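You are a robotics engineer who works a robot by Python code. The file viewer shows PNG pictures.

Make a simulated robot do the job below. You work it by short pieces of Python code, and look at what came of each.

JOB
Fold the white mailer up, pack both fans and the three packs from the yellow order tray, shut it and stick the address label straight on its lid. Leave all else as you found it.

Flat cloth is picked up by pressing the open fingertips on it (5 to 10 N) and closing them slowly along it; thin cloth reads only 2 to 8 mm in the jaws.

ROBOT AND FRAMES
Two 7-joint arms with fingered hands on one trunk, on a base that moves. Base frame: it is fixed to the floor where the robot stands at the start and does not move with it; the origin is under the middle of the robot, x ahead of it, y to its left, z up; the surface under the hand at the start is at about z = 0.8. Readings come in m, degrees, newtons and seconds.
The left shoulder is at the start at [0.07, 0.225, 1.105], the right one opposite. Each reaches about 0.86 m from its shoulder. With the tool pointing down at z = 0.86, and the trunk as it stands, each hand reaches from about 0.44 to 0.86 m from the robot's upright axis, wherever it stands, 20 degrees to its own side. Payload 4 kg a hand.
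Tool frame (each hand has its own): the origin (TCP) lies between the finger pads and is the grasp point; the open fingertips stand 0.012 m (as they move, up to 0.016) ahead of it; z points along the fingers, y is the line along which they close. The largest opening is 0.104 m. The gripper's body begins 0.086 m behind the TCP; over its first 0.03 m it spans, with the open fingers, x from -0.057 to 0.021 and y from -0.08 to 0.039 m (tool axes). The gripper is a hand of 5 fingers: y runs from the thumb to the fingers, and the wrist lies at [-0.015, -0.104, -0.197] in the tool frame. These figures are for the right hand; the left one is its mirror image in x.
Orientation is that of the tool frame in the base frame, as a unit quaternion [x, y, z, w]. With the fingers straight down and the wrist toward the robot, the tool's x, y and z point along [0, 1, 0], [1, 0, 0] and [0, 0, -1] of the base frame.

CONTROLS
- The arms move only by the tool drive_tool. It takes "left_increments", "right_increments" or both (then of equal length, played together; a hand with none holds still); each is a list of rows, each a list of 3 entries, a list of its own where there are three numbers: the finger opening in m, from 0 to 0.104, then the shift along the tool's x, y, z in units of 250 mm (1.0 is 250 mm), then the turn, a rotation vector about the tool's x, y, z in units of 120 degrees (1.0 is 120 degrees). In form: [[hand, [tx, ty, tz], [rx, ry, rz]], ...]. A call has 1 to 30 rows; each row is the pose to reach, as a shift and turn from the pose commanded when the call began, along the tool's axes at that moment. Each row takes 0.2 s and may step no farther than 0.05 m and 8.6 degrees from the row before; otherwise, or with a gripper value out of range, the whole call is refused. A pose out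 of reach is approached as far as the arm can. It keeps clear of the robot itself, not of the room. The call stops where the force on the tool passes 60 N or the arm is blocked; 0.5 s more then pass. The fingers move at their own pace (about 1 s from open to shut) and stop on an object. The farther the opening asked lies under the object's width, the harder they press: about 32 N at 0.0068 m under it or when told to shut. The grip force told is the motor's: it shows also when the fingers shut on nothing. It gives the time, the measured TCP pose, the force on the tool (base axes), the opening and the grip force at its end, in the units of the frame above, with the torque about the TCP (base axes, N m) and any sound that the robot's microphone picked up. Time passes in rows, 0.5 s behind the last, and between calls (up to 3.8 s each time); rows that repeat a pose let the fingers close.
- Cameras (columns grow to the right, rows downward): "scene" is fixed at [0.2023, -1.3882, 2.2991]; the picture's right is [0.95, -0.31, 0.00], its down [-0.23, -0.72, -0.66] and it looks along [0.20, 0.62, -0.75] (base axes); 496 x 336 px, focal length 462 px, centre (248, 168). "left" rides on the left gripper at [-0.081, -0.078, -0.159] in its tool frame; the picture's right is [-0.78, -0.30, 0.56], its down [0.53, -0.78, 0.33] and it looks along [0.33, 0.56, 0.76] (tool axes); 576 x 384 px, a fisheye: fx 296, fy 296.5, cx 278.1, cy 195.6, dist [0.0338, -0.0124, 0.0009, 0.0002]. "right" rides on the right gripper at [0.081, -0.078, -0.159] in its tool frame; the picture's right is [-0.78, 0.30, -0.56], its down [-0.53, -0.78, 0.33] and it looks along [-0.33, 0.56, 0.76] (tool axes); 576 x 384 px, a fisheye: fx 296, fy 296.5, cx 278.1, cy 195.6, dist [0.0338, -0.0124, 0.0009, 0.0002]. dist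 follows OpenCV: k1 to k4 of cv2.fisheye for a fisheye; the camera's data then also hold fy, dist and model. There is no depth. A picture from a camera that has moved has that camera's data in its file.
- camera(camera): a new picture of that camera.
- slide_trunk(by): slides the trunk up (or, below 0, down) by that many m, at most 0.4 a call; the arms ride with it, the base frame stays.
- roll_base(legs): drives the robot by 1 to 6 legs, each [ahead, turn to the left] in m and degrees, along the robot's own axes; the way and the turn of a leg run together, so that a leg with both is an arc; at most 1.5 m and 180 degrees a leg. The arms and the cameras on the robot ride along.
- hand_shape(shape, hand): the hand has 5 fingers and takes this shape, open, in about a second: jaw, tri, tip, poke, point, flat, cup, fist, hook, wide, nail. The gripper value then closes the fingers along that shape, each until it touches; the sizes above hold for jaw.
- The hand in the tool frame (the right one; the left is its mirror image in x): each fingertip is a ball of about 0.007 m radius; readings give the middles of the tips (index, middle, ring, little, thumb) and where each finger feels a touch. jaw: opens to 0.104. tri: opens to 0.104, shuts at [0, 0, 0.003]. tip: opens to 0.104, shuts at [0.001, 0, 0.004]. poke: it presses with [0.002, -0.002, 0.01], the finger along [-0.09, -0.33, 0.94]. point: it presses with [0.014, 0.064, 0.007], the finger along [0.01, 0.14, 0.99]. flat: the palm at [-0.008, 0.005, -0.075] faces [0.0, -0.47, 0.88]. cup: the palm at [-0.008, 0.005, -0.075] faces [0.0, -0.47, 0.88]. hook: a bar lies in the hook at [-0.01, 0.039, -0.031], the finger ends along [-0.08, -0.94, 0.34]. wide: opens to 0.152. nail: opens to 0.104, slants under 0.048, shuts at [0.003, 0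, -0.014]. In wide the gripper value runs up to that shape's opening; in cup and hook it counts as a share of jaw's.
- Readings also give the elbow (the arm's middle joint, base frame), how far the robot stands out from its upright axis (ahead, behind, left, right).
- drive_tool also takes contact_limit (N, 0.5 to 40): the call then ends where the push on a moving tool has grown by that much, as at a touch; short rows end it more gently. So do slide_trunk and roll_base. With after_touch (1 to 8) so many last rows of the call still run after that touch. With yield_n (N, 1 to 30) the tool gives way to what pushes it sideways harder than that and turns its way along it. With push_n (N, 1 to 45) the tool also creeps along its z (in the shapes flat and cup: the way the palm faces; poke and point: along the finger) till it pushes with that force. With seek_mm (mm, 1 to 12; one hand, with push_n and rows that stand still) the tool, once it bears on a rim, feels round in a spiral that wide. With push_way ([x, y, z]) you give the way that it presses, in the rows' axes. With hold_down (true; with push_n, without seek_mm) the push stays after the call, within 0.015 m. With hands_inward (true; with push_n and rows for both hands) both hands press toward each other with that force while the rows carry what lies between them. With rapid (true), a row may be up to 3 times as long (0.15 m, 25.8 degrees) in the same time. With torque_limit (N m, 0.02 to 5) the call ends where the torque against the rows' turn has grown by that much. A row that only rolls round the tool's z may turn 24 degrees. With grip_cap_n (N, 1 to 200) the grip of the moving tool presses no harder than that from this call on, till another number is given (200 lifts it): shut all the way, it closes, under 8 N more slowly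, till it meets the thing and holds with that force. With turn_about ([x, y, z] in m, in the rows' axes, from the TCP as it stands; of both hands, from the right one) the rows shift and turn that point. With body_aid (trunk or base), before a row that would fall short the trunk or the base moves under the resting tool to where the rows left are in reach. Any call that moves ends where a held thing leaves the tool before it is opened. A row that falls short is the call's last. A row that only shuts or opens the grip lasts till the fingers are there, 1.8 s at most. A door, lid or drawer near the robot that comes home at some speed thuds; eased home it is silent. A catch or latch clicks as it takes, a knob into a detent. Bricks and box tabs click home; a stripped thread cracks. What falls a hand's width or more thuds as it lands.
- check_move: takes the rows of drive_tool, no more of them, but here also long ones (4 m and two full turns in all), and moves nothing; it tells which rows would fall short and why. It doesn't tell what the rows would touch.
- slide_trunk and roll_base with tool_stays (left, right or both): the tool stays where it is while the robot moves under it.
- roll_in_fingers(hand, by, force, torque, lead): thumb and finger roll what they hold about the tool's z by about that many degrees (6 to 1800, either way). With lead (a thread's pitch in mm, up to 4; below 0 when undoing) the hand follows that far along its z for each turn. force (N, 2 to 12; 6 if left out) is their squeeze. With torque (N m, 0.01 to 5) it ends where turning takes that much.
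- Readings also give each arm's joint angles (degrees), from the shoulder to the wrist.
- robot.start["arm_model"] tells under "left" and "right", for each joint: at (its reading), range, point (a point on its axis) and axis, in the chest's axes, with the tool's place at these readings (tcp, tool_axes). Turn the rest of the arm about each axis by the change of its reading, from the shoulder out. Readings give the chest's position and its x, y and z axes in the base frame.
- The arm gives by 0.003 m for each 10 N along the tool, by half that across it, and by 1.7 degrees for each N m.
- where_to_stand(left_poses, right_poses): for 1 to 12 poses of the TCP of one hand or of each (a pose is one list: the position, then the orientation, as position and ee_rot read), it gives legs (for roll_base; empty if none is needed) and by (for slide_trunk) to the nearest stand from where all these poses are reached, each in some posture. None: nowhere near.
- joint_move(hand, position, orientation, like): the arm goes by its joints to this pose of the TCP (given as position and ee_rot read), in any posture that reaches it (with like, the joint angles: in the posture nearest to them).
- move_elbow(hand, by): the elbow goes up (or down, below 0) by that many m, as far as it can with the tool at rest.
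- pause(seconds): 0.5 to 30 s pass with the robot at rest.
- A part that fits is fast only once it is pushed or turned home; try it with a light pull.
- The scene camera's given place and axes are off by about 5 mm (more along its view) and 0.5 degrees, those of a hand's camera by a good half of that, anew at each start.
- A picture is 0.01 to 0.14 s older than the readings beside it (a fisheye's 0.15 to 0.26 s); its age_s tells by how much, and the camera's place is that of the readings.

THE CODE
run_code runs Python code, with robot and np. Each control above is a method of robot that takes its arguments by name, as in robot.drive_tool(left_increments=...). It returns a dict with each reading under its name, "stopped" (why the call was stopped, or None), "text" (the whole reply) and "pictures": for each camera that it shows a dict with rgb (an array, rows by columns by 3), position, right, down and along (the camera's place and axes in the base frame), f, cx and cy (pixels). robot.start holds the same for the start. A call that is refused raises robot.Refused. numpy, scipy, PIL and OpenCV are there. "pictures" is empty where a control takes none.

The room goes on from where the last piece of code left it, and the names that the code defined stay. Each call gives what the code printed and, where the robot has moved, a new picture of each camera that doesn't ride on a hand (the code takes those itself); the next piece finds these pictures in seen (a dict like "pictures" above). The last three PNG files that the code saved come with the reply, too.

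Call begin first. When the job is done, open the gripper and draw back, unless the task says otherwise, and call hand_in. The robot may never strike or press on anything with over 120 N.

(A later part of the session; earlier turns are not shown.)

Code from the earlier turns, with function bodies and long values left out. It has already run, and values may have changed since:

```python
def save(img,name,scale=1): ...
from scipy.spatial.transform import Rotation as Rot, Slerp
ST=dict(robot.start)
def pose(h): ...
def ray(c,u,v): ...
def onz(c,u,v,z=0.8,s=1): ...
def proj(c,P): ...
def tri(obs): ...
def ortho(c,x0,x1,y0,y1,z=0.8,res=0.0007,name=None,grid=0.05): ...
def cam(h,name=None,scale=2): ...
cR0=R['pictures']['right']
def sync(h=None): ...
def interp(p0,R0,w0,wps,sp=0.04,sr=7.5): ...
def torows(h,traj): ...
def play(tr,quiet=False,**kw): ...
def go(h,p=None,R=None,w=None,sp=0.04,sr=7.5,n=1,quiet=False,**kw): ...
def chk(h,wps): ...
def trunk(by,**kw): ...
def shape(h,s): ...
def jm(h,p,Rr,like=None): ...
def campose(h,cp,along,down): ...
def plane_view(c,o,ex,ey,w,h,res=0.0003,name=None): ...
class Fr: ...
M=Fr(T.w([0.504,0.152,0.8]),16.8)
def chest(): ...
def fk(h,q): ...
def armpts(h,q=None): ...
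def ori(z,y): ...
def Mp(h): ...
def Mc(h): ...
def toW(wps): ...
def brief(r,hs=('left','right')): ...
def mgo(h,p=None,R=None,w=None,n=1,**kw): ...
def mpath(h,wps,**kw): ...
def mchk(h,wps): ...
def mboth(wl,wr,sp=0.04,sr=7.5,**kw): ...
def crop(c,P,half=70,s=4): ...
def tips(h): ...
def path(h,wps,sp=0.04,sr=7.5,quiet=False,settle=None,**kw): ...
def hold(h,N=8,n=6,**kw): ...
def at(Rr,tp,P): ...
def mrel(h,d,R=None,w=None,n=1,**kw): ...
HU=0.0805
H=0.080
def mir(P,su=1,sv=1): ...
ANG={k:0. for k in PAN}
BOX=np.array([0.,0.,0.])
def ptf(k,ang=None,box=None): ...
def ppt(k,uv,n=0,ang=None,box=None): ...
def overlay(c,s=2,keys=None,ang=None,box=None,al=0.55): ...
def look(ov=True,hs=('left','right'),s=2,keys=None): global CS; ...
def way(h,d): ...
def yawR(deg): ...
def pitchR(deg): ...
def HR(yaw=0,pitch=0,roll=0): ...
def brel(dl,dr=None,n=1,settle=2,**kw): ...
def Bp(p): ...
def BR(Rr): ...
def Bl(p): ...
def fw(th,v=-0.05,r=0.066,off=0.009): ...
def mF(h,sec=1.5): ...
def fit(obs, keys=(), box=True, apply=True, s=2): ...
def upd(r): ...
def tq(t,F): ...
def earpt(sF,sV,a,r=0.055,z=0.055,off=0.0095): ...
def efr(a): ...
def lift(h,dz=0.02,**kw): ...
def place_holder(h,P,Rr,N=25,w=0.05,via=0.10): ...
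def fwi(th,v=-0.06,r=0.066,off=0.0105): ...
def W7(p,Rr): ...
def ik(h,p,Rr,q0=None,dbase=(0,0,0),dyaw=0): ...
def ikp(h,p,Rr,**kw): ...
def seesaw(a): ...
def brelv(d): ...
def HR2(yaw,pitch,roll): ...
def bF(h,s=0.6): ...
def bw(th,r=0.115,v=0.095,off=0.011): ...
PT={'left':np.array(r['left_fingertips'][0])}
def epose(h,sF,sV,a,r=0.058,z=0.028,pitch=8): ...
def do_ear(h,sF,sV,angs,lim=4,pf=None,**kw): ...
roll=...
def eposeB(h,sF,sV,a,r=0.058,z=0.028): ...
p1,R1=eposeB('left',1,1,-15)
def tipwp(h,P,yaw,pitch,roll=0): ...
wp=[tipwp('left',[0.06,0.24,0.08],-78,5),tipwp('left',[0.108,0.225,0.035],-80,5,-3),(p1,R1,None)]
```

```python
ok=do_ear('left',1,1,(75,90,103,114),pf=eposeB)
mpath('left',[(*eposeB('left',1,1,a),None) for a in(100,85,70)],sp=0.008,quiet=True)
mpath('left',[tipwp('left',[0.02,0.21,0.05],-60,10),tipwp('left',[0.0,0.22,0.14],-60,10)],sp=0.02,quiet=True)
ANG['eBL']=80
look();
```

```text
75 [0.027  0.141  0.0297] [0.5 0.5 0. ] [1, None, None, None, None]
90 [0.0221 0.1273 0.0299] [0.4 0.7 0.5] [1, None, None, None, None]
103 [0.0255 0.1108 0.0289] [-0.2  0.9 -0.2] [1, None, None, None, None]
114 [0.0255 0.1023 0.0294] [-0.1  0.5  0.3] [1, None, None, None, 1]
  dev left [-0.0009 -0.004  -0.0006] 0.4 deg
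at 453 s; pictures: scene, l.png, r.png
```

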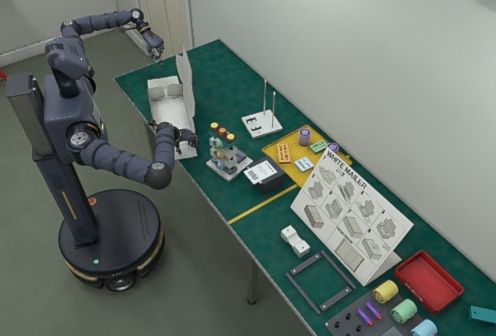

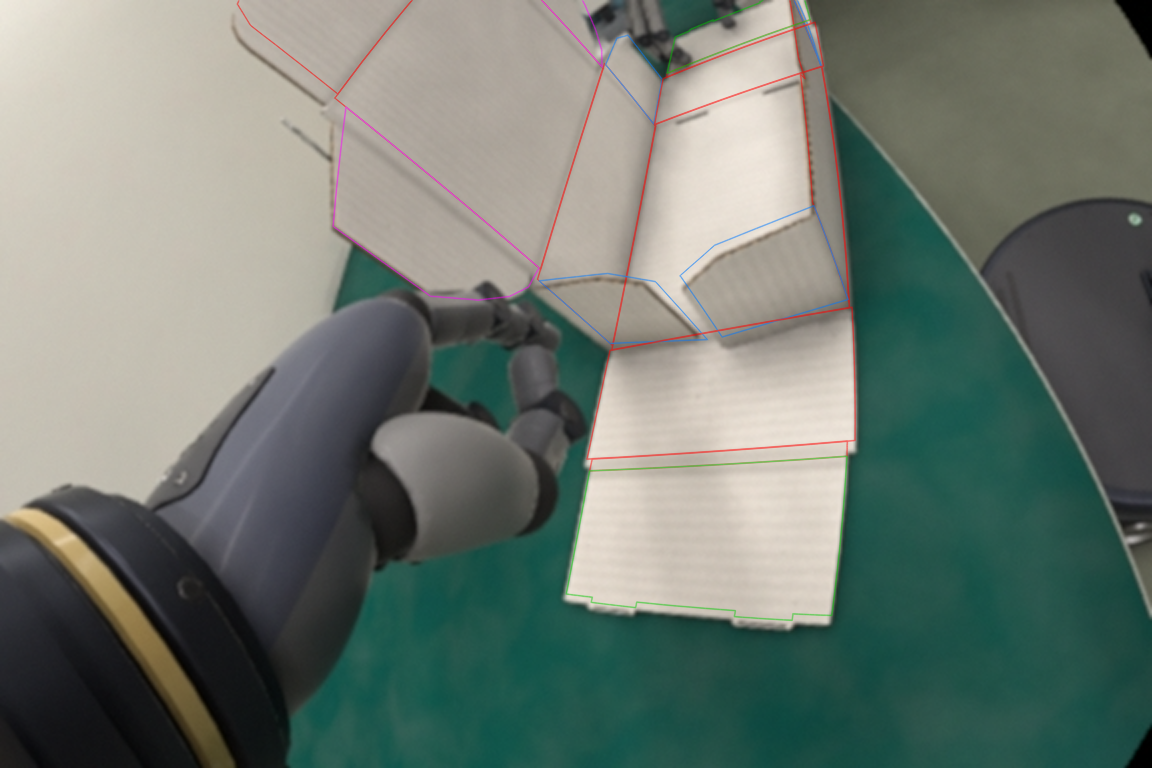

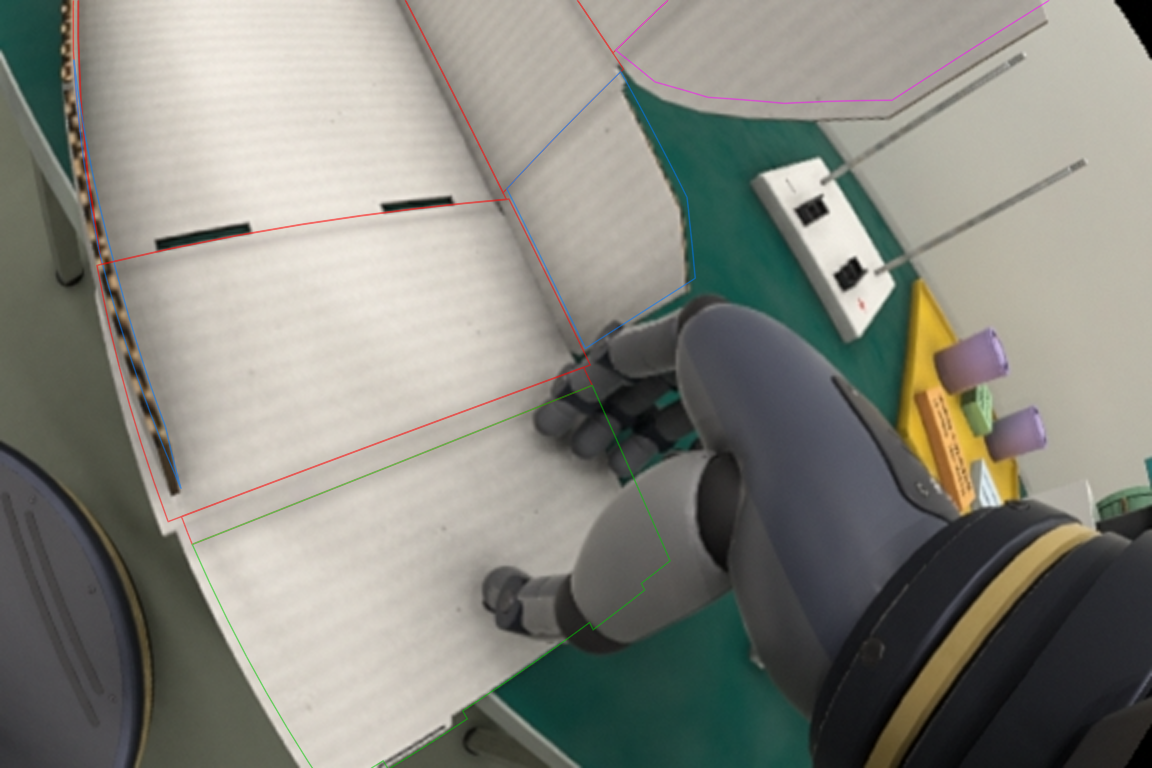

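```python
ANG['eBL']=78;ANG['eFL']=78;ANG['B']=86.5;ANG['F']=86.5
for nm,px,z in(('nutL',(250,580),1.01),('knob',(383,578),1.016),('nutR',(503,573),1.01),('topplate',(213,518),1.0),('topplate',(213,645),1.0),('topR',(505,522),1.0),('plate',(190,428),0.818),('plate',(186,657),0.818),('plate',(383,443),0.818)):
    print(nm,M.l(onz(cR0,*px,z=z,s=2)))
lift('right',0.14)
mgo('left',[-0.14,0.30,0.17],HR(-30,0),quiet=True)
mgo('right',[-0.19,-0.20,0.17],HR(5,0),quiet=True)
roll([[-0.21,0],[0,19]])
print(M.l(ST['chest position']))
shape('left','jaw'); sync()
```

```text
nutL [-0.0567 -0.3687  0.21  ]
knob [-0.0476 -0.4127  0.216 ]
nutR [-0.0373 -0.4624  0.21  ]
topplate [-0.0381 -0.3526  0.2   ]
topplate [-0.0806 -0.3604  0.2   ]
topR [-0.0142 -0.4666  0.2   ]
plate [ 0.0417 -0.3238  0.018 ]
plate [-0.1005 -0.352   0.018 ]
plate [ 0.0697 -0.4579  0.018 ]
  dev right [-0.0012 -0.0021 -0.0154] 0.4 deg
  dev left [ 0.0009 -0.0043  0.0008] 0.3 deg
Traceback (most recent call last):
  File "code65", line 8, in <module>
    roll([[-0.21,0],[0,19]])
    ~~~~^^^^^^^^^^^^^^^^^^^^
TypeError: 'int' object is not callable
at 459 s; pictures: scene
```

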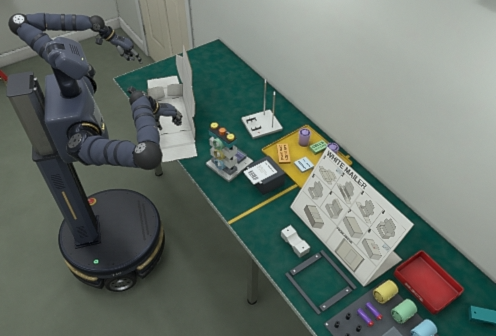

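```python
def drive(legs,**kw):
    r=upd(robot.roll_base(legs=legs,**kw)); sync(); brief(r); x,y,hd=ST['robot x, y, heading']; print('base in M',M.l([x,y,0.8])[:2],round(hd-16.8,1)); return r
drive([[-0.21,0],[0,19]])
shape('left','jaw'); sync()
mgo('left',[-0.25,0.36,0.17],HR(-20,0),w=0.05,quiet=True)
Pp=Bp([-0.085,-0.03,0.056]); Rp=BR(HR(0,5))
mchk('right',[(Pp+[0,0,0.06],Rp,0.04),(Pp,Rp,0.04)])
mpath('right',[(Pp+[0,0,0.07],Rp,0.04),(Pp,Rp,0.04,5)],quiet=True)
look();
```

```text
t=461.6 stopped=None
  left pM=[-0.4567  0.4751  0.1709] FM=[0.4 0.2 0.7] MM=[-0.04  0.01  0.03] w=0.0959 g=0.1 q=[ 57 141 -54 138 124 -44 -12]
  right pM=[-0.3419 -0.0108  0.1709] FM=[ 0.1  0.1 -0.3] MM=[ 0.01  0.01 -0.01] w=0.0503 g=0.1 q=[119  44 -95 138  79 -73  76]
base in M [-0.7285  0.0611] 0.3
left jaw [[-0.0061, 0.0593, 0.0036], [0.0113, 0.055, 0.0054], [0.0281, 0.0549, 0.0018], [0.0439, 0.0434, -0.0134], [-0.0003, -0.0545, 0.0029]] 0.0968
right every row is in reach
at 468 s; pictures: scene, l.png, r.png
```

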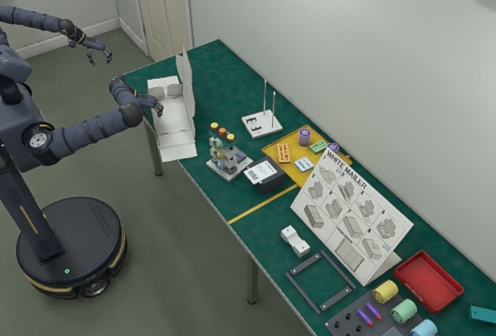

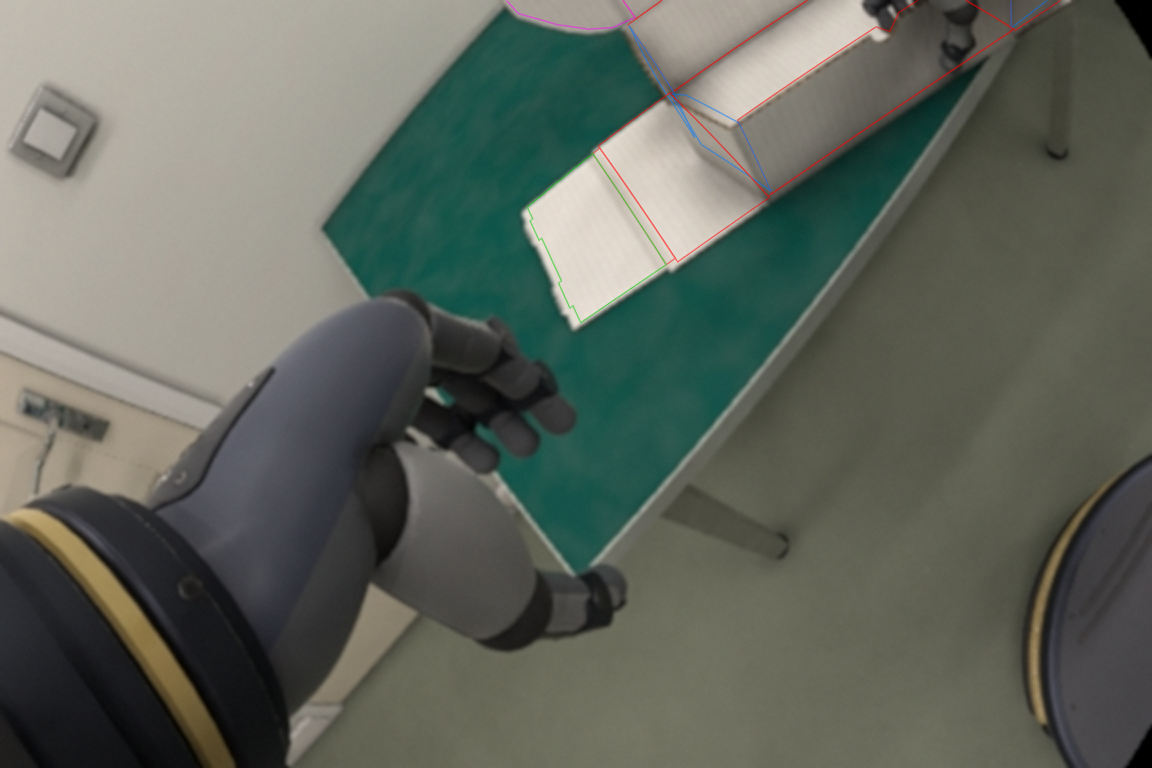

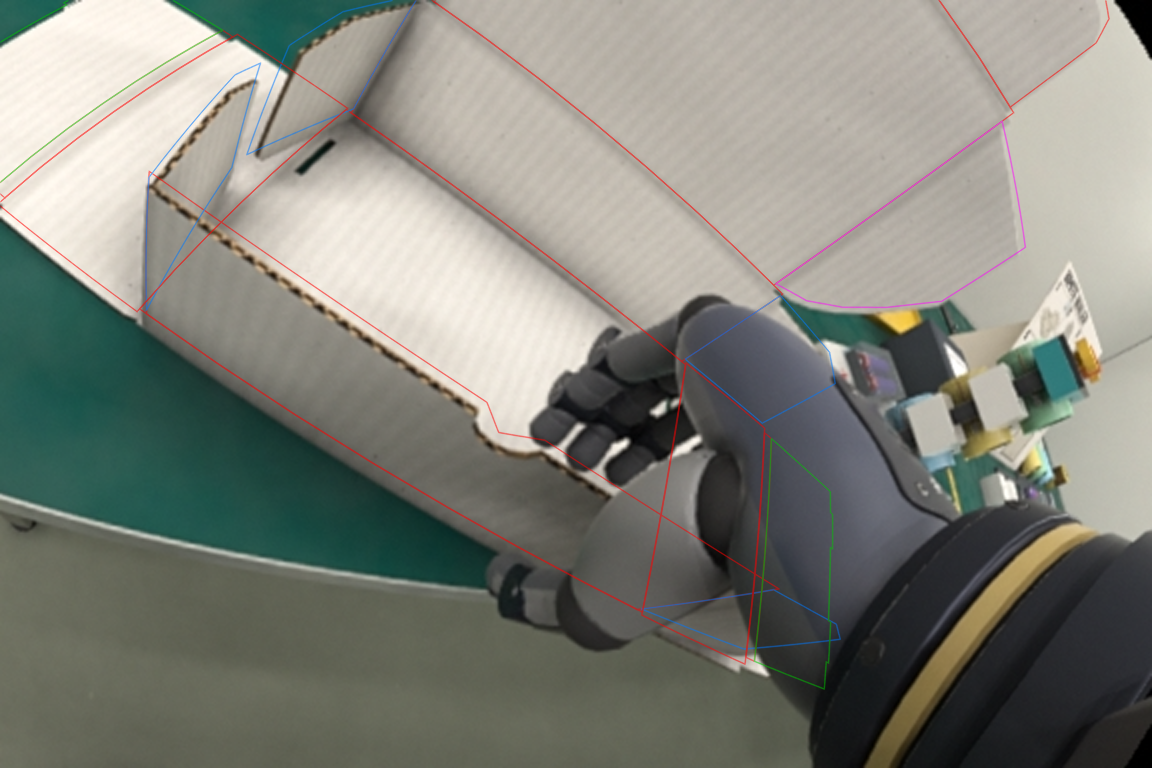

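```python
mgo('right',w=0.0,n=5,grip_cap_n=22,quiet=True)
def carry(h,boxes,sp=0.006,sr=2,lim=8):
    p,Rr=Mc(h); loc=Bl(p); Rl=yawR(-BOX[2])*Rr; wps=[]; b0=BOX.copy()
    for b in boxes:
        for f in np.linspace(0,1,5)[1:]:
            BOX[:]=b0+(np.array(b)-b0)*f; wps.append((Bp(loc),BR(Rl),None))
        b0=BOX.copy()
    if mchk(h,wps): return mpath(h,wps,sp=sp,sr=sr,contact_limit=lim)
carry('right',[(-0.06,0.08,0),(-0.07,0.11,21)])
look();
```

```text
right every row is in reach
t=476.0 stopped=None
  right pM=[-0.1375  0.0524  0.0567] FM=[-0.2 -0.3  0. ] MM=[-0.03  0.01 -0.02] w=0.0000 g=21.7 q=[ 103   25 -111  101   57  -52   72]
  > right_touch: [[0.0072, 0.0002, 0.0037], [-0.0091, -0.0032, 0.0023], [-0.0255, -0.0074, -0.0023], -, [-0.0008, -0.0043, 0.0026]]
at 476 s; pictures: scene, l.png, r.png
```

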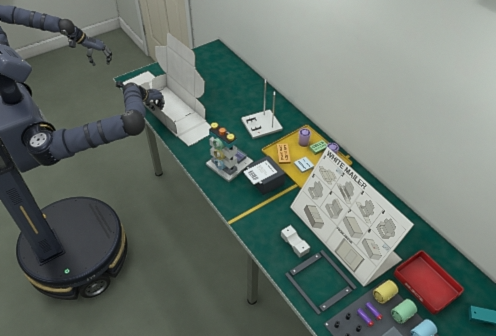

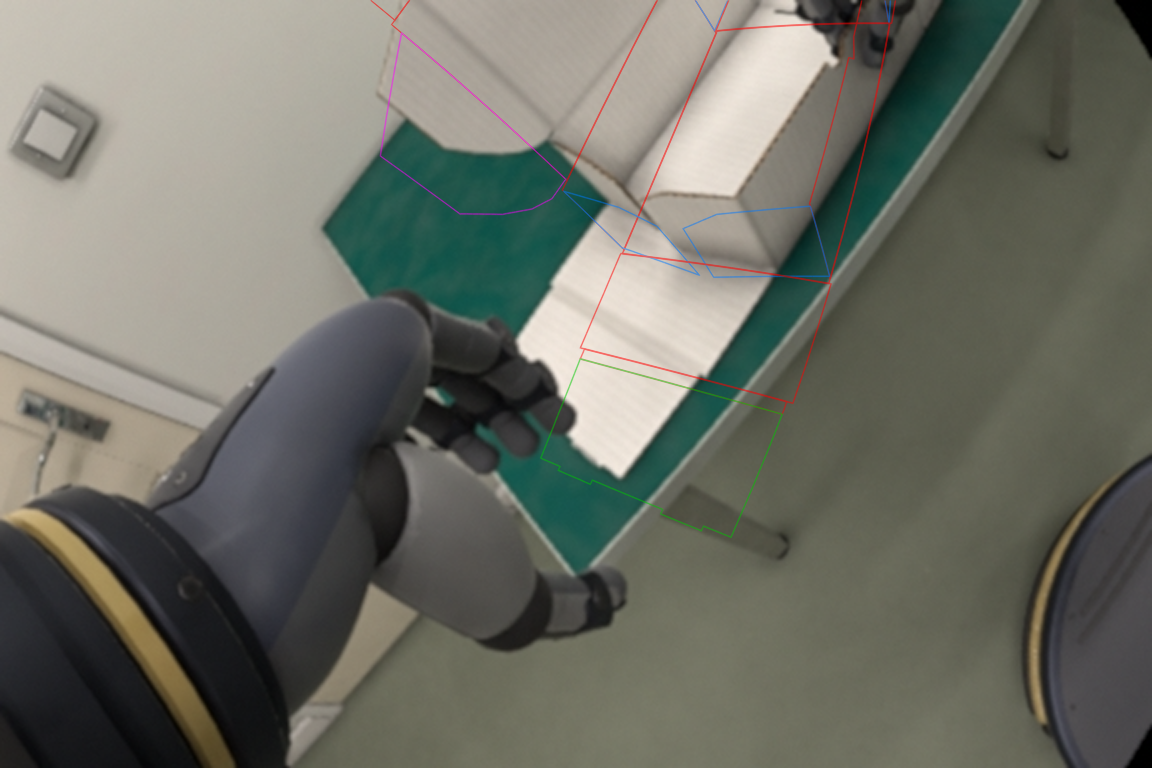

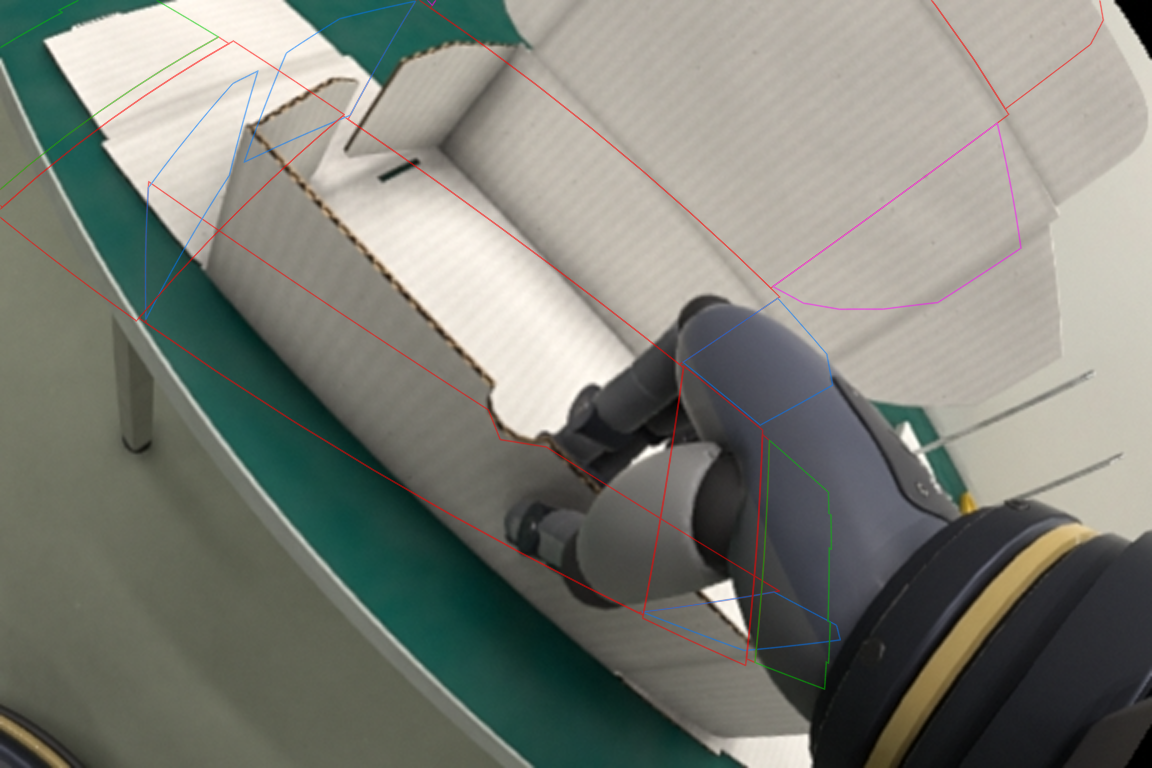

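```python
mgo('right',None,HR(5,5),sr=3,quiet=True)
mgo('right',w=0.05,n=4,quiet=True); lift('right',0.08)
BOX[:]=[-0.055,0.088,3.5]
look();
```

```text
at 482 s; pictures: scene, l.png, r.png
```

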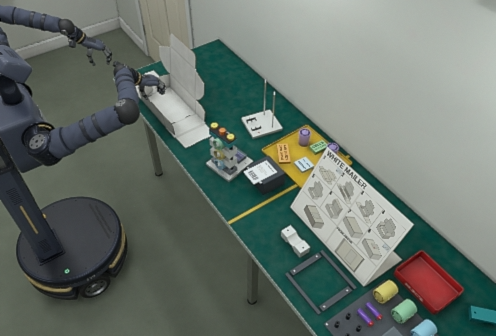

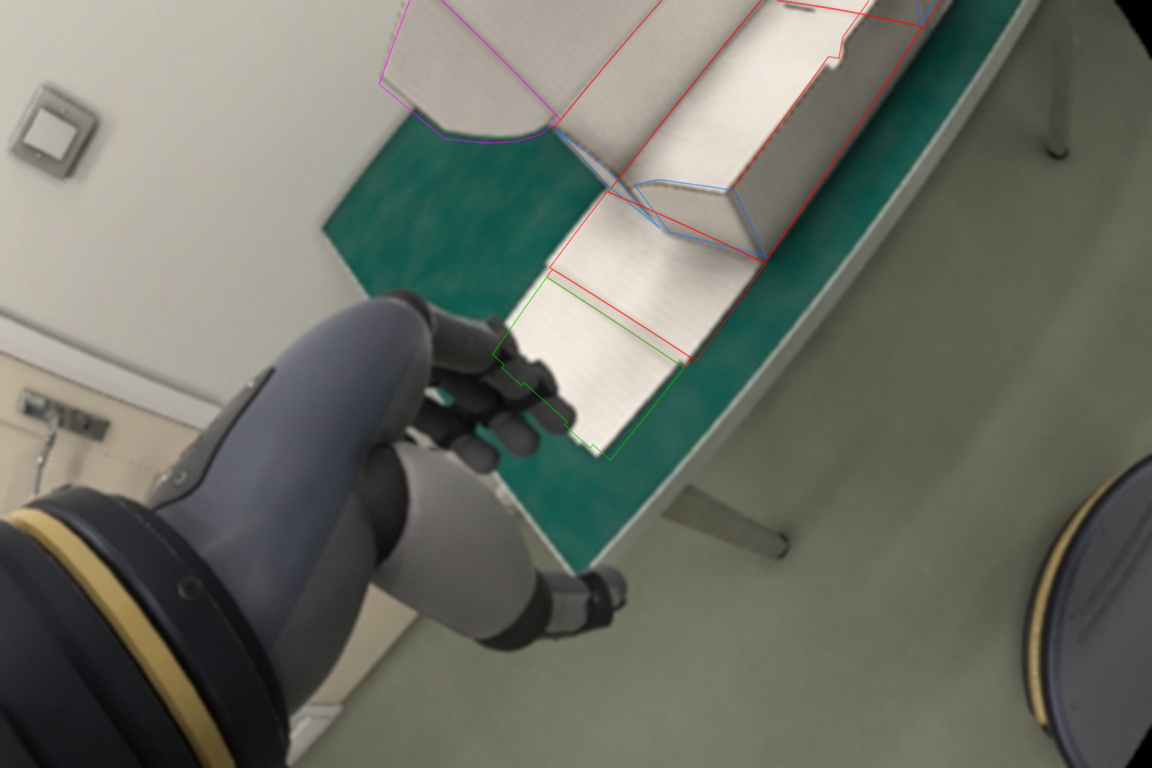

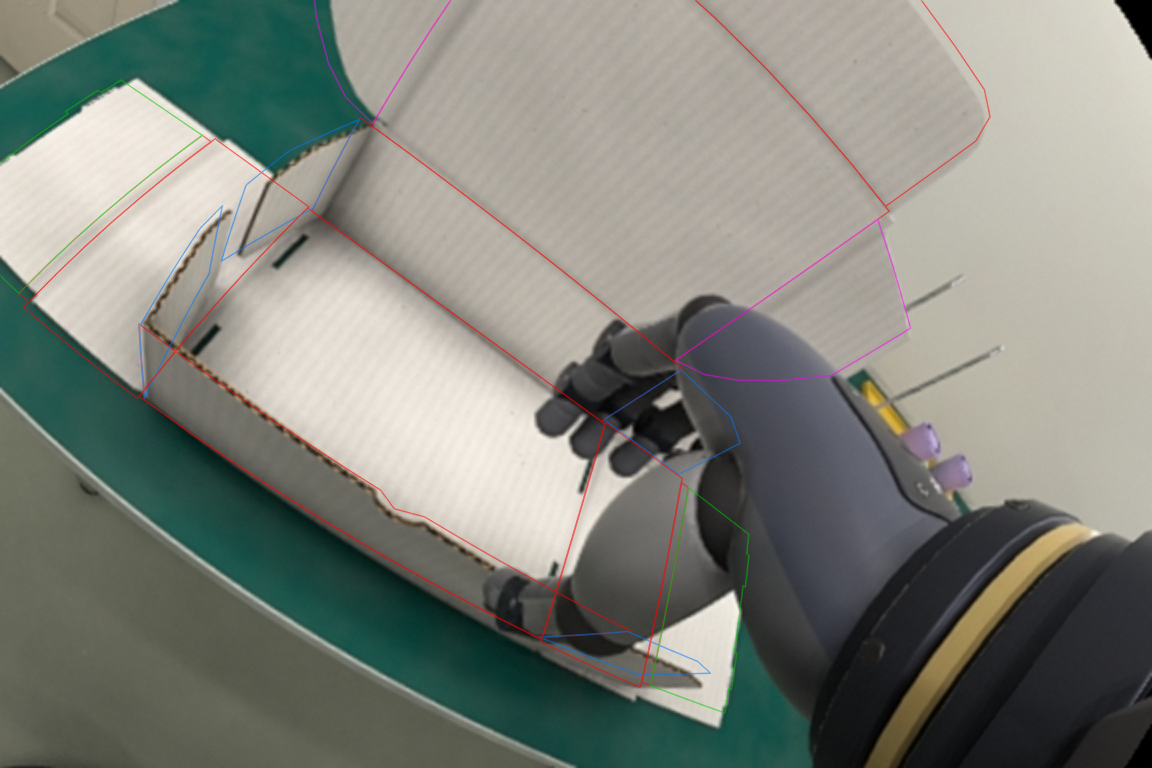

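```python
cl,cr=CS['left'],CS['right']
obs=[(cr,'base',(0.026,0.1175),(275,266)),(cr,'base',(0.058,0.1175),(306,236)),(cr,'base',(-0.026,0.1175),(218,326)),(cr,'base',(0.026,-0.1175),(581,492)),
(cr,'F',(-HU-H,0.01),(375,490)),(cr,'F',(-HU-H,-0.01),(424,525)),(cr,'iR',(-0.0755,-0.289),(720,727)),(cr,'iL',(0.0755,0.289),(137,78)),
(cl,'iL',(-0.0755,0.289),(598,456)),(cl,'oL',(0.082,0.204),(547,262)),(cl,'oL',(-0.082,0.204),(686,364)),(cl,'F',(-HU-H,0.01),(826,63))]
fit(obs,['F'])
cpM=M.l(ST['chest position'])
for ax,ay,hd in[(-0.52,0.13,18),(-0.52,0.16,25),(-0.5,0.2,15),(-0.54,0.1,20)]:
    db=np.array([ax,ay,cpM[2]])-cpM; print(ax,ay,hd)
    ikp('right',*eposeB('right',1,-1,-15),q0=[70,40,-70,40,110,-105,-100],dbase=db,dyaw=hd)
    ikp('right',*epose('right',-1,-1,-15),q0=[60,50,-60,110,70,-70,20],dbase=db,dyaw=hd)
    ikp('left',Bp([0.0,0.24,0.014]),BR(HR(-38,0)),q0=[96,46,-108,129,52,-53,60],dbase=db,dyaw=hd)
```

```text
box [-0.0564  0.0858  1.3316] {'F': np.float64(86.1)} res [-2. -1. -2. -1. -2. -2. -1. -0.  1.  2. -5. -5.  1.  2. -2. -1.  2. -4.  2. -3.  2. -7.  3. -5.]
-0.52 0.13 18
   right [ 67.  67. -65.  64. 121. -96. -82.] err 0mm 0deg elbow [-0.16 -0.3   0.22] wrist [ 0.15 -0.25  0.21]
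   right [  64.  139. -104.  143.  133.  -19.  -63.] err 15mm 7deg elbow [-0.52 -0.35  0.37] wrist [-0.27 -0.26  0.19]
   left [  95.   39. -106.  111.   73.  -42.   26.] err 0mm 0deg elbow [-0.33  0.63  0.29] wrist [-0.14  0.4   0.21]
-0.52 0.16 25
   right [ 64.  81. -69.  65. 128. -94. -89.] err 0mm 0deg elbow [-0.16 -0.28  0.24] wrist [ 0.15 -0.25  0.21]
   right [  50.  146. -105.  143.  163.  -12.  -93.] err 18mm 4deg elbow [-0.46 -0.28  0.43] wrist [-0.26 -0.22  0.2 ]
   left [  93.   25. -103.  105.   73.  -43.   26.] err 0mm 0deg elbow [-0.33  0.64  0.28] wrist [-0.14  0.4   0.21]
-0.5 0.2 15
   right [  67.   67.  -65.   58.  120. -101.  -90.] err 0mm 0deg elbow [-0.16 -0.25  0.22] wrist [ 0.15 -0.25  0.21]
   right [  66.  146. -104.  141.  131.  -24.  -66.] err 0mm 0deg elbow [-0.55 -0.26  0.37] wrist [-0.29 -0.23  0.2 ]
   left [  96.   34. -108.  118.   61.  -46.   46.] err 0mm 0deg elbow [-0.26  0.67  0.29] wrist [-0.14  0.4   0.21]
-0.54 0.1 20
   right [ 67.  65. -64.  62. 120. -95. -81.] err 0mm 0deg elbow [-0.16 -0.31  0.22] wrist [ 0.15 -0.25  0.21]
   right [ 57. 134. -99. 143. 140. -13. -64.] err 20mm 9deg elbow [-0.48 -0.39  0.38] wrist [-0.26 -0.27  0.19]
   left [  91.   38. -102.  104.   80.  -43.   14.] err 0mm 0deg elbow [-0.36  0.61  0.27] wrist [-0.14  0.4   0.21]
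at 482 s; pictures: none, as the robot has not moved
```

```python
ANG['eFR']=3
mgo('right',Bp([-0.13,-0.22,0.15]),BR(HR(35,8)),quiet=True)
shape('right','point'); r=upd(robot.pause(seconds=1)); print(r['right_fingertips']); PT['right']=np.array(r['right_fingertips'][0]); sync('right')
RHL=HR(-80,0)
p0,R0=epose('right',-1,-1,-15)
wp=[(p0+[0,0,0.1],R0,None),(p0,R0,None)]
if mchk('left',[(Bp([-0.01,0.03,0.15]),BR(RHL),0.05),(Bp([-0.01,0.03,0.014]),BR(RHL),0.05)]) and mchk('right',wp+[(*epose('right',-1,-1,a),None) for a in(0,30,60,90,120)]):
    place_holder('left',(-0.01,0.03),RHL,20,via=0.15)
    mpath('right',wp,quiet=True)
    ok=do_ear('right',-1,-1,(0,15,30,45,60,75,90,103,115))
    if ok: mpath('right',[(*epose('right',-1,-1,a),None) for a in(100,85,70,62)],sp=0.008,quiet=True); ANG['eFR']=80
    look();
```

```text
right point [[0.0146, 0.0669, -0.0021], [-0.0094, -0.0066, -0.0549], [-0.0248, -0.0112, -0.0566], [-0.0383, -0.0101, -0.0612], [0.0176, 0.0322, -0.0259]] 0.0
[[0.0141, 0.0627, 0.0002], [-0.0083, -0.0066, -0.0569], [-0.0247, -0.0099, -0.0632], [-0.037, -0.0107, -0.0668], [0.0178, 0.0312, -0.0266]]
left left hand would fall short: row 1, 2 (row 1: joint 1, 2 at its end (1 is at the shoulder); short by 0.076 m and 14.0 degrees; another posture of the arm reaches the last pose; with body_aid the robot looks for a place from which the rows are in reach)
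at 486 s; pictures: scene
```

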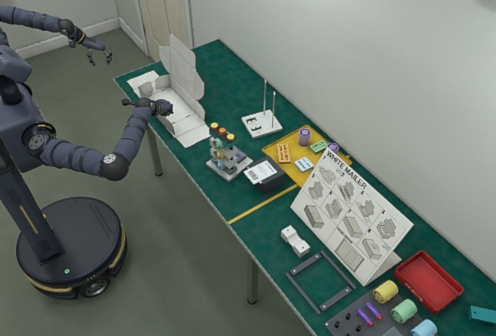

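```python
print(ST['left_joint angles'],armpts('left'))
def elbow(h,by):
    r=upd(robot.move_elbow(hand=h,by=by)); sync(h); brief(r,(h,)); print(armpts(h)[1])
elbow('left',-0.25)
mchk('left',[(Bp([-0.01,0.03,0.15]),BR(RHL),0.05),(Bp([-0.01,0.03,0.014]),BR(RHL),0.05)])
mchk('right',wp+[(*epose('right',-1,-1,a),None) for a in(0,30,60,90,120)])
```

```text
[-12.5, 123.2, 14.3, 120.1, 105.4, -38.5, 21.3] [[-0.6612  0.287   0.269 ]
 [-0.6045  0.5608  0.4453]
 [-0.344   0.4097  0.3691]
 [-0.2507  0.3598  0.172 ]]
t=488.3 stopped=None
  left pM=[-0.2499  0.3588  0.1714] FM=[-0.5 -0.2 -0.6] MM=[ 0.01 -0.02 -0.01] w=0.0493 g=0.0 q=[-61 103  77 120  88 -66  26]
  > left hand out of reach, approached as far as the arm can: row 1
[-0.5788  0.604   0.3108]
left left hand would fall short: row 1, 2 (row 1: joint 1, 2 at its end (1 is at the shoulder); short by 0.076 m and 14.0 degrees; another posture of the arm reaches the last pose; with body_aid the robot looks for a place from which the rows are in reach)
right every row is in reach
at 488 s; pictures: scene
```

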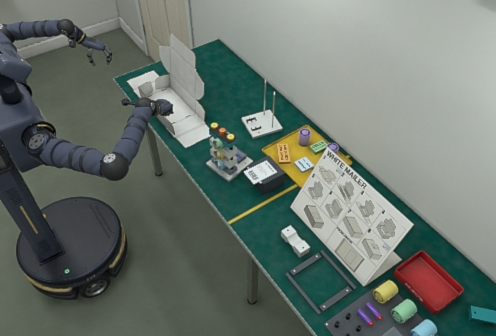

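```python
q=ikp('left',[-0.27,0.38,0.22],HR(-30,0),q0=[75,45,-65,100,80,-70,0])
jm('left',M.w([-0.27,0.38,0.22]),M.R*HR(-30,0),like=q)
mchk('left',[(Bp([-0.01,0.03,0.15]),BR(RHL),0.05),(Bp([-0.01,0.03,0.014]),BR(RHL),0.05)])
```

```text
left [ 83.  77. -54. 115.  96. -81.   9.] err 0mm 0deg elbow [-0.57  0.61  0.27] wrist [-0.35  0.45  0.42]
t=493.5 stopped=None
  left pM=[-0.2705  0.3809  0.2194] FM=[-0.  -0.4  0.2] MM=[ 0.01 -0.   -0.01] w=0.0493 g=0.1 q=[-64 103  95 112 102 -79   8]
[-64.2, 102.9, 94.9, 112.3, 102.5, -78.7, 8.5]
left left hand would fall short: row 1, 2 (row 1: joint 1, 2 at its end (1 is at the shoulder); short by 0.082 m and 12.0 degrees; another posture of the arm reaches the last pose; with body_aid the robot looks for a place from which the rows are in reach)
at 493 s; pictures: scene
```

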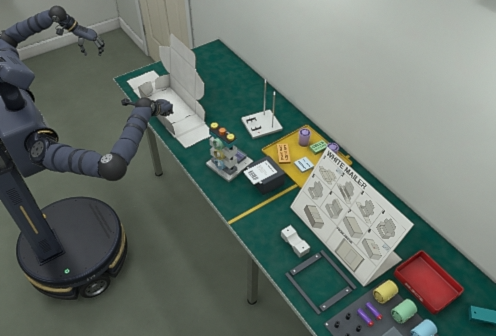

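```python
q=ikp('left',[-0.24,0.18,0.22],HR(-70,0),q0=[80,35,-65,95,85,-70,-15])
try: jm('left',M.w([-0.24,0.18,0.22]),M.R*HR(-70,0),like=q)
except robot.Refused as e: print(e)
mchk('left',[(Bp([-0.01,0.03,0.15]),BR(RHL),0.05),(Bp([-0.01,0.03,0.014]),BR(RHL),0.05)])
```

```text
left [ 90.  42. -57. 101. 103. -86.  -8.] err 0mm 0deg elbow [-0.41  0.5   0.25] wrist [-0.26  0.28  0.42]
t=500.1 stopped=None
  left pM=[-0.2387  0.179   0.2204] FM=[-0.3 -0.7 -1. ] MM=[ 0.04 -0.01 -0.03] w=0.0493 g=0.0 q=[-52 134  71 101 130 -59 -22]
[-52.0, 134.0, 70.6, 101.4, 130.0, -59.1, -21.9]
left left hand would fall short: row 1, 2 (row 1: joint 1, 2 at its end (1 is at the shoulder); short by 0.092 m and 4.0 degrees; another posture of the arm reaches the last pose; with body_aid the robot looks for a place from which the rows are in reach)
at 500 s; pictures: scene
```

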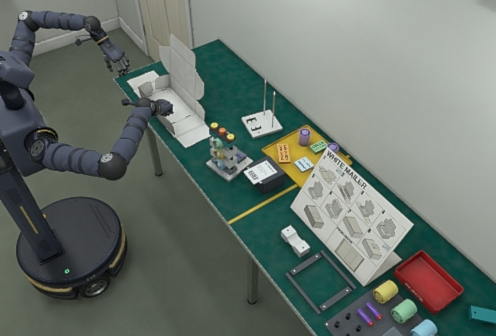

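```python
def fkM(h,q):
    cp,cR=chest(); p,Rm,pts,_=fk(h,q); return M.l(cp+cR.apply(p)),M.R.inv()*cR*Rot.from_matrix(Rm)
QS=[[-55,108,80,110,108,-72,0],[-52,90,80,112,98,-78,12],[14,90,14,112,98,-78,12],[80,88,-52,112,98,-78,12],[85,60,-56,108,98,-80,5]]
for q in QS: p,Rr=fkM('left',q); print(p,Rr.as_matrix()[:,2])
```

```text
[-0.2548  0.349   0.2124] [-0.0069  0.0164 -0.9998]
[-0.2874  0.4678  0.1963] [-0.0054 -0.0781 -0.9969]
[-0.2874  0.4678  0.1963] [-0.0054 -0.0782 -0.9969]
[-0.2813  0.4545  0.1952] [-0.0082 -0.0839 -0.9964]
[-0.2316  0.2782  0.1978] [-0.0242 -0.0682 -0.9974]
at 500 s; pictures: none, as the robot has not moved
```

```python
for q in QS:
    p,Rr=fkM('left',q)
    try: r=upd(robot.joint_move(hand='left',position=list(map(float,M.w(p))),orientation=(M.R*Rr).as_quat().tolist(),like=list(map(float,q)))); sync('left'); print(q,ST['left_joint angles'],r['stopped'])
    except robot.Refused as e: print(q,e)
mchk('left',[(Bp([-0.01,0.03,0.15]),BR(RHL),0.05),(Bp([-0.01,0.03,0.014]),BR(RHL),0.05)])
```

```text
[-55, 108, 80, 110, 108, -72, 0] [-50.1, 108.4, 74.3, 109.8, 109.5, -70.7, -0.6] None
[-52, 90, 80, 112, 98, -78, 12] [-43.1, 89.8, 71.0, 112.1, 98.1, -77.9, 11.7] None
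[14, 90, 14, 112, 98, -78, 12] [-43.1, 89.9, 71.0, 112.2, 97.8, -77.9, 12.3] None
[80, 88, -52, 112, 98, -78, 12] [-43.3, 91.5, 69.9, 112.1, 99.3, -75.9, 11.8] None
[85, 60, -56, 108, 98, -80, 5] [-45.6, 118.8, 61.2, 108.2, 118.3, -56.0, -3.5] None
left left hand would fall short: row 1, 2 (row 1: joint 1, 2 at its end (1 is at the shoulder); short by 0.077 m and 11.0 degrees; another posture of the arm reaches the last pose; with body_aid the robot looks for a place from which the rows are in reach)
at 514 s; pictures: scene
```

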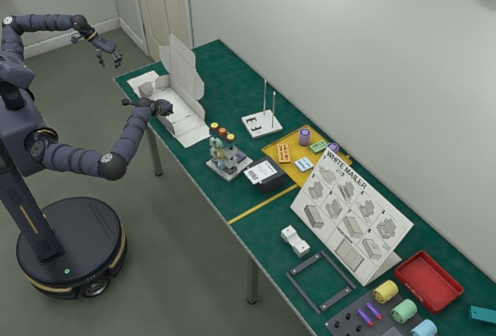

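```python
QS=[[-43,90,71,112,98,-78,12],[-40,75,68,112,95,-78,15],[-20,62,45,115,90,-78,15],[10,55,15,118,80,-80,20],[40,50,-20,118,70,-85,30],[70,45,-55,112,70,-85,25]]
for q in QS: p,Rr=fkM('left',q); print(p,Rr.as_matrix()[:,2],Rr.as_matrix()[:,1])
```

```text
[-0.2886  0.4678  0.1943] [-0.0054 -0.0781 -0.9969] [ 0.9736 -0.2279  0.0126]
[-0.3195  0.524   0.1522] [ 0.0384 -0.2599 -0.9649] [0.9993 0.0084 0.0375]
[-0.318   0.487   0.0818] [ 0.0274 -0.4167 -0.9086] [ 0.9995 -0.0034  0.0317]
[-0.2632  0.3844  0.079 ] [ 0.0158 -0.4354 -0.9001] [ 0.9836 -0.1551  0.0923]
[-0.2308  0.2754  0.0809] [-0.0799 -0.2885 -0.9541] [ 0.952  -0.3059  0.0127]
[-0.2107  0.2104  0.0862] [-0.0747  0.0443 -0.9962] [ 0.8294 -0.5519 -0.0867]
at 514 s; pictures: none, as the robot has not moved
```

```python
trunk(0.12)
for q in [[-44,105,65,110,108,-66,5]]+QS:
    p,Rr=fkM('left',q)
    try: r=upd(robot.joint_move(hand='left',position=list(map(float,M.w(p))),orientation=(M.R*Rr).as_quat().tolist(),like=list(map(float,q)))); sync('left'); print(q,ST['left_joint angles'],r['stopped'])
    except robot.Refused as e: print(q,e)
mchk('left',[(Bp([-0.01,0.03,0.15]),BR(RHL),0.05),(Bp([-0.01,0.03,0.014]),BR(RHL),0.05)])
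```

```text
t=516.2 stopped=None
  left pM=[-0.2316  0.2771  0.315 ] FM=[ 0.1 -0.8 -0.4] MM=[-0.03 -0.02  0.01] w=0.0493 g=0.0 q=[-46 119  61 108 118 -56  -3]
  right pM=[-0.181  -0.1374  0.269 ] FM=[ 0.2 -0.4 -0.2] MM=[0.   0.04 0.  ] w=0.0000 g=0.0 q=[ 122   61 -114  111   95  -45   16]
[-44, 105, 65, 110, 108, -66, 5] [-39.2, 105.7, 59.1, 109.6, 109.6, -64.5, 3.6] None
[-43, 90, 71, 112, 98, -78, 12] [-35.0, 90.2, 62.6, 111.7, 98.2, -77.6, 11.7] None
[-40, 75, 68, 112, 95, -78, 15] [-33.7, 74.3, 63.2, 111.8, 93.8, -79.8, 14.8] None
[-20, 62, 45, 115, 90, -78, 15] [-22.5, 63.2, 46.0, 115.1, 90.7, -76.2, 15.3] None
[10, 55, 15, 118, 80, -80, 20] [5.4, 64.6, 12.3, 117.8, 85.3, -69.7, 21.3] None
[40, 50, -20, 118, 70, -85, 30] [43.1, 54.1, -25.2, 118.0, 72.3, -80.7, 31.7] None
[70, 45, -55, 112, 70, -85, 25] [70.7, 44.9, -55.0, 111.8, 70.4, -85.4, 25.3] None
left every row is in reach
at 526 s; pictures: scene
```

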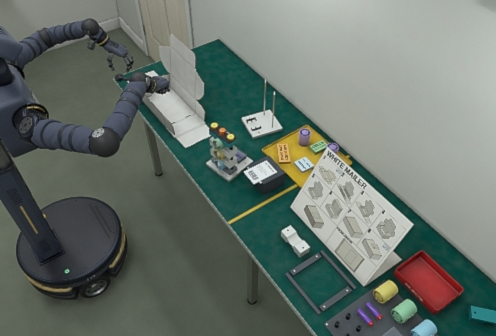

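```python
p0,R0=epose('right',-1,-1,-15)
wp=[(p0+[0,0,0.1],R0,None),(p0,R0,None)]
if mchk('right',wp+[(*epose('right',-1,-1,a),None) for a in(0,30,60,90,120)]):
    place_holder('left',(-0.01,0.03),RHL,20,via=0.15)
    mpath('right',wp,quiet=True)
    ok=do_ear('right',-1,-1,(0,15,30,45,60,75,90,103,115))
    if ok: mpath('right',[(*epose('right',-1,-1,a),None) for a in(100,85,70,62)],sp=0.008,quiet=True); ANG['eFR']=80
    look();
```

```text
right right hand would fall short: row 7 (row 7: the arm is stretched; short by 0.006 m and 2.0 degrees; the last pose is in reach with the trunk moved by -0.05 m; with body_aid the robot looks for a place from which the rows are in reach)
at 526 s; pictures: scene
```

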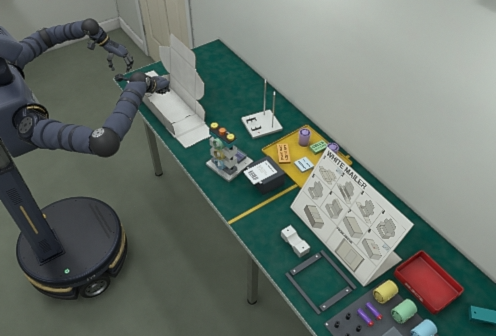

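```python
brel(np.array([-0.06,0,0]),np.array([-0.08,-0.05,-0.04]),quiet=True)
drive([[0,18],[0.07,0]]); trunk(-0.04)
if mchk('right',wp+[(*epose('right',-1,-1,a),None) for a in(0,30,60,90,120)]) and mchk('left',[(Bp([-0.01,0.03,0.15]),BR(RHL),0.05),(Bp([-0.01,0.03,0.014]),BR(RHL),0.05)]):
    mpath('right',wp[:1],quiet=True)
    place_holder('left',(-0.01,0.03),RHL,20,via=0.15)
    mpath('right',wp[1:],quiet=True)
    ok=do_ear('right',-1,-1,(0,15,30,45,60,75,90,103,115))
    if ok: mpath('right',[(*epose('right',-1,-1,a),None) for a in(100,85,70,62)],sp=0.008,quiet=True); ANG['eFR']=80
    look();
```

```text
t=529.6 stopped=None
  left pM=[-0.2708  0.3666  0.2088] FM=[-0.1 -0.4 -0.2] MM=[ 0.01 -0.02  0.02] w=0.0494 g=0.1 q=[ 68  50 -53 125  72 -87  32]
  right pM=[-0.1428 -0.0105  0.229 ] FM=[-0.5 -0.4  0.5] MM=[-0.04 -0.01  0.03] w=0.0000 g=0.0 q=[ 123   80 -116  127   90  -48   13]
base in M [-0.6637  0.0853] 18.0
t=530.7 stopped=None
  left pM=[-0.2709  0.3691  0.1704] FM=[-0.7  0.7  1.3] MM=[ 0.    0.   -0.01] w=0.0494 g=0.1 q=[ 68  50 -53 125  71 -87  32]
  right pM=[-0.1415 -0.0106  0.1879] FM=[-0.3  0.5  1. ] MM=[0.02 0.04 0.  ] w=0.0000 g=0.0 q=[ 122   81 -116  127   89  -47   13]
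right every row is in reach
left every row is in reach
  dev left [0.0011 0.0008 0.0116] 0.2 deg
t=536.8 stopped=stopped in row 5 (left hand): the force on the tool changed by as much as was asked; the commanded pose now lies on the row's line, as far along as the tool got
  left pM=[-0.0659  0.116   0.0156] FM=[-0.1 -0.2  0.8] MM=[-0.02  0.02 -0.01] w=0.0498 g=0.1 q=[ 76  -7 -84  42 105 -62 -57]
  > left_touch: [-, [0.0069, 0.0308, 0.0123], -, -, -]
  > stopped in row 5 (left hand): the force on the tool changed by as much as was asked; the commanded pose now lies on the row's line, as far along as the tool got
t=538.5 stopped=None
  left pM=[-0.0666  0.1153  0.0144] FM=[-1.9  3.9 21.3] MM=[-0.01  0.15 -0.05] w=0.0499 g=0.0 q=[ 76  -8 -83  40 105 -62 -58]
  > left_mean force: [-1.73, 1.54, 16.56]
  > left_touch: [[-0.0094, 0.0332, 0.0115], [0.0063, 0.0299, 0.0122], -, -, [-0.0041, -0.0379, 0.0123]]
  > right_mean force: [0.03, -0.16, 0.13]
0 [-0.0907 -0.1796  0.0271] [ 0.   0.4 -0.1] []
15 [-0.0764 -0.1798  0.0276] [-0.6 -1.  -0. ] [1, None, None, None, None]
30 [-0.0622 -0.1742  0.0286] [-1.2 -0.2 -0. ] [1, None, None, None, None]
45 [-0.047  -0.1684  0.0285] [-0.8 -0.5 -0.1] [1, None, None, None, None]
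60 [-0.035  -0.1567  0.0273] [-0.8 -0.8 -0.1] [1, None, None, None, None]
75 [-0.0278 -0.1443  0.0301] [-0.5 -1.1  0.2] [1, None, None, None, None]
90 [-0.0254 -0.1295  0.0287] [ 0.1 -0.5 -0.2] [1, None, None, None, None]
103 [-0.0234 -0.1152  0.028 ] [-0.1 -0.7 -0.1] [1, None, None, None, None]
115 [-0.0236 -0.1045  0.0288] [ 0.  -0.7  0.3] [1, None, None, None, None]
at 562 s; pictures: scene, l.png, r.png
```

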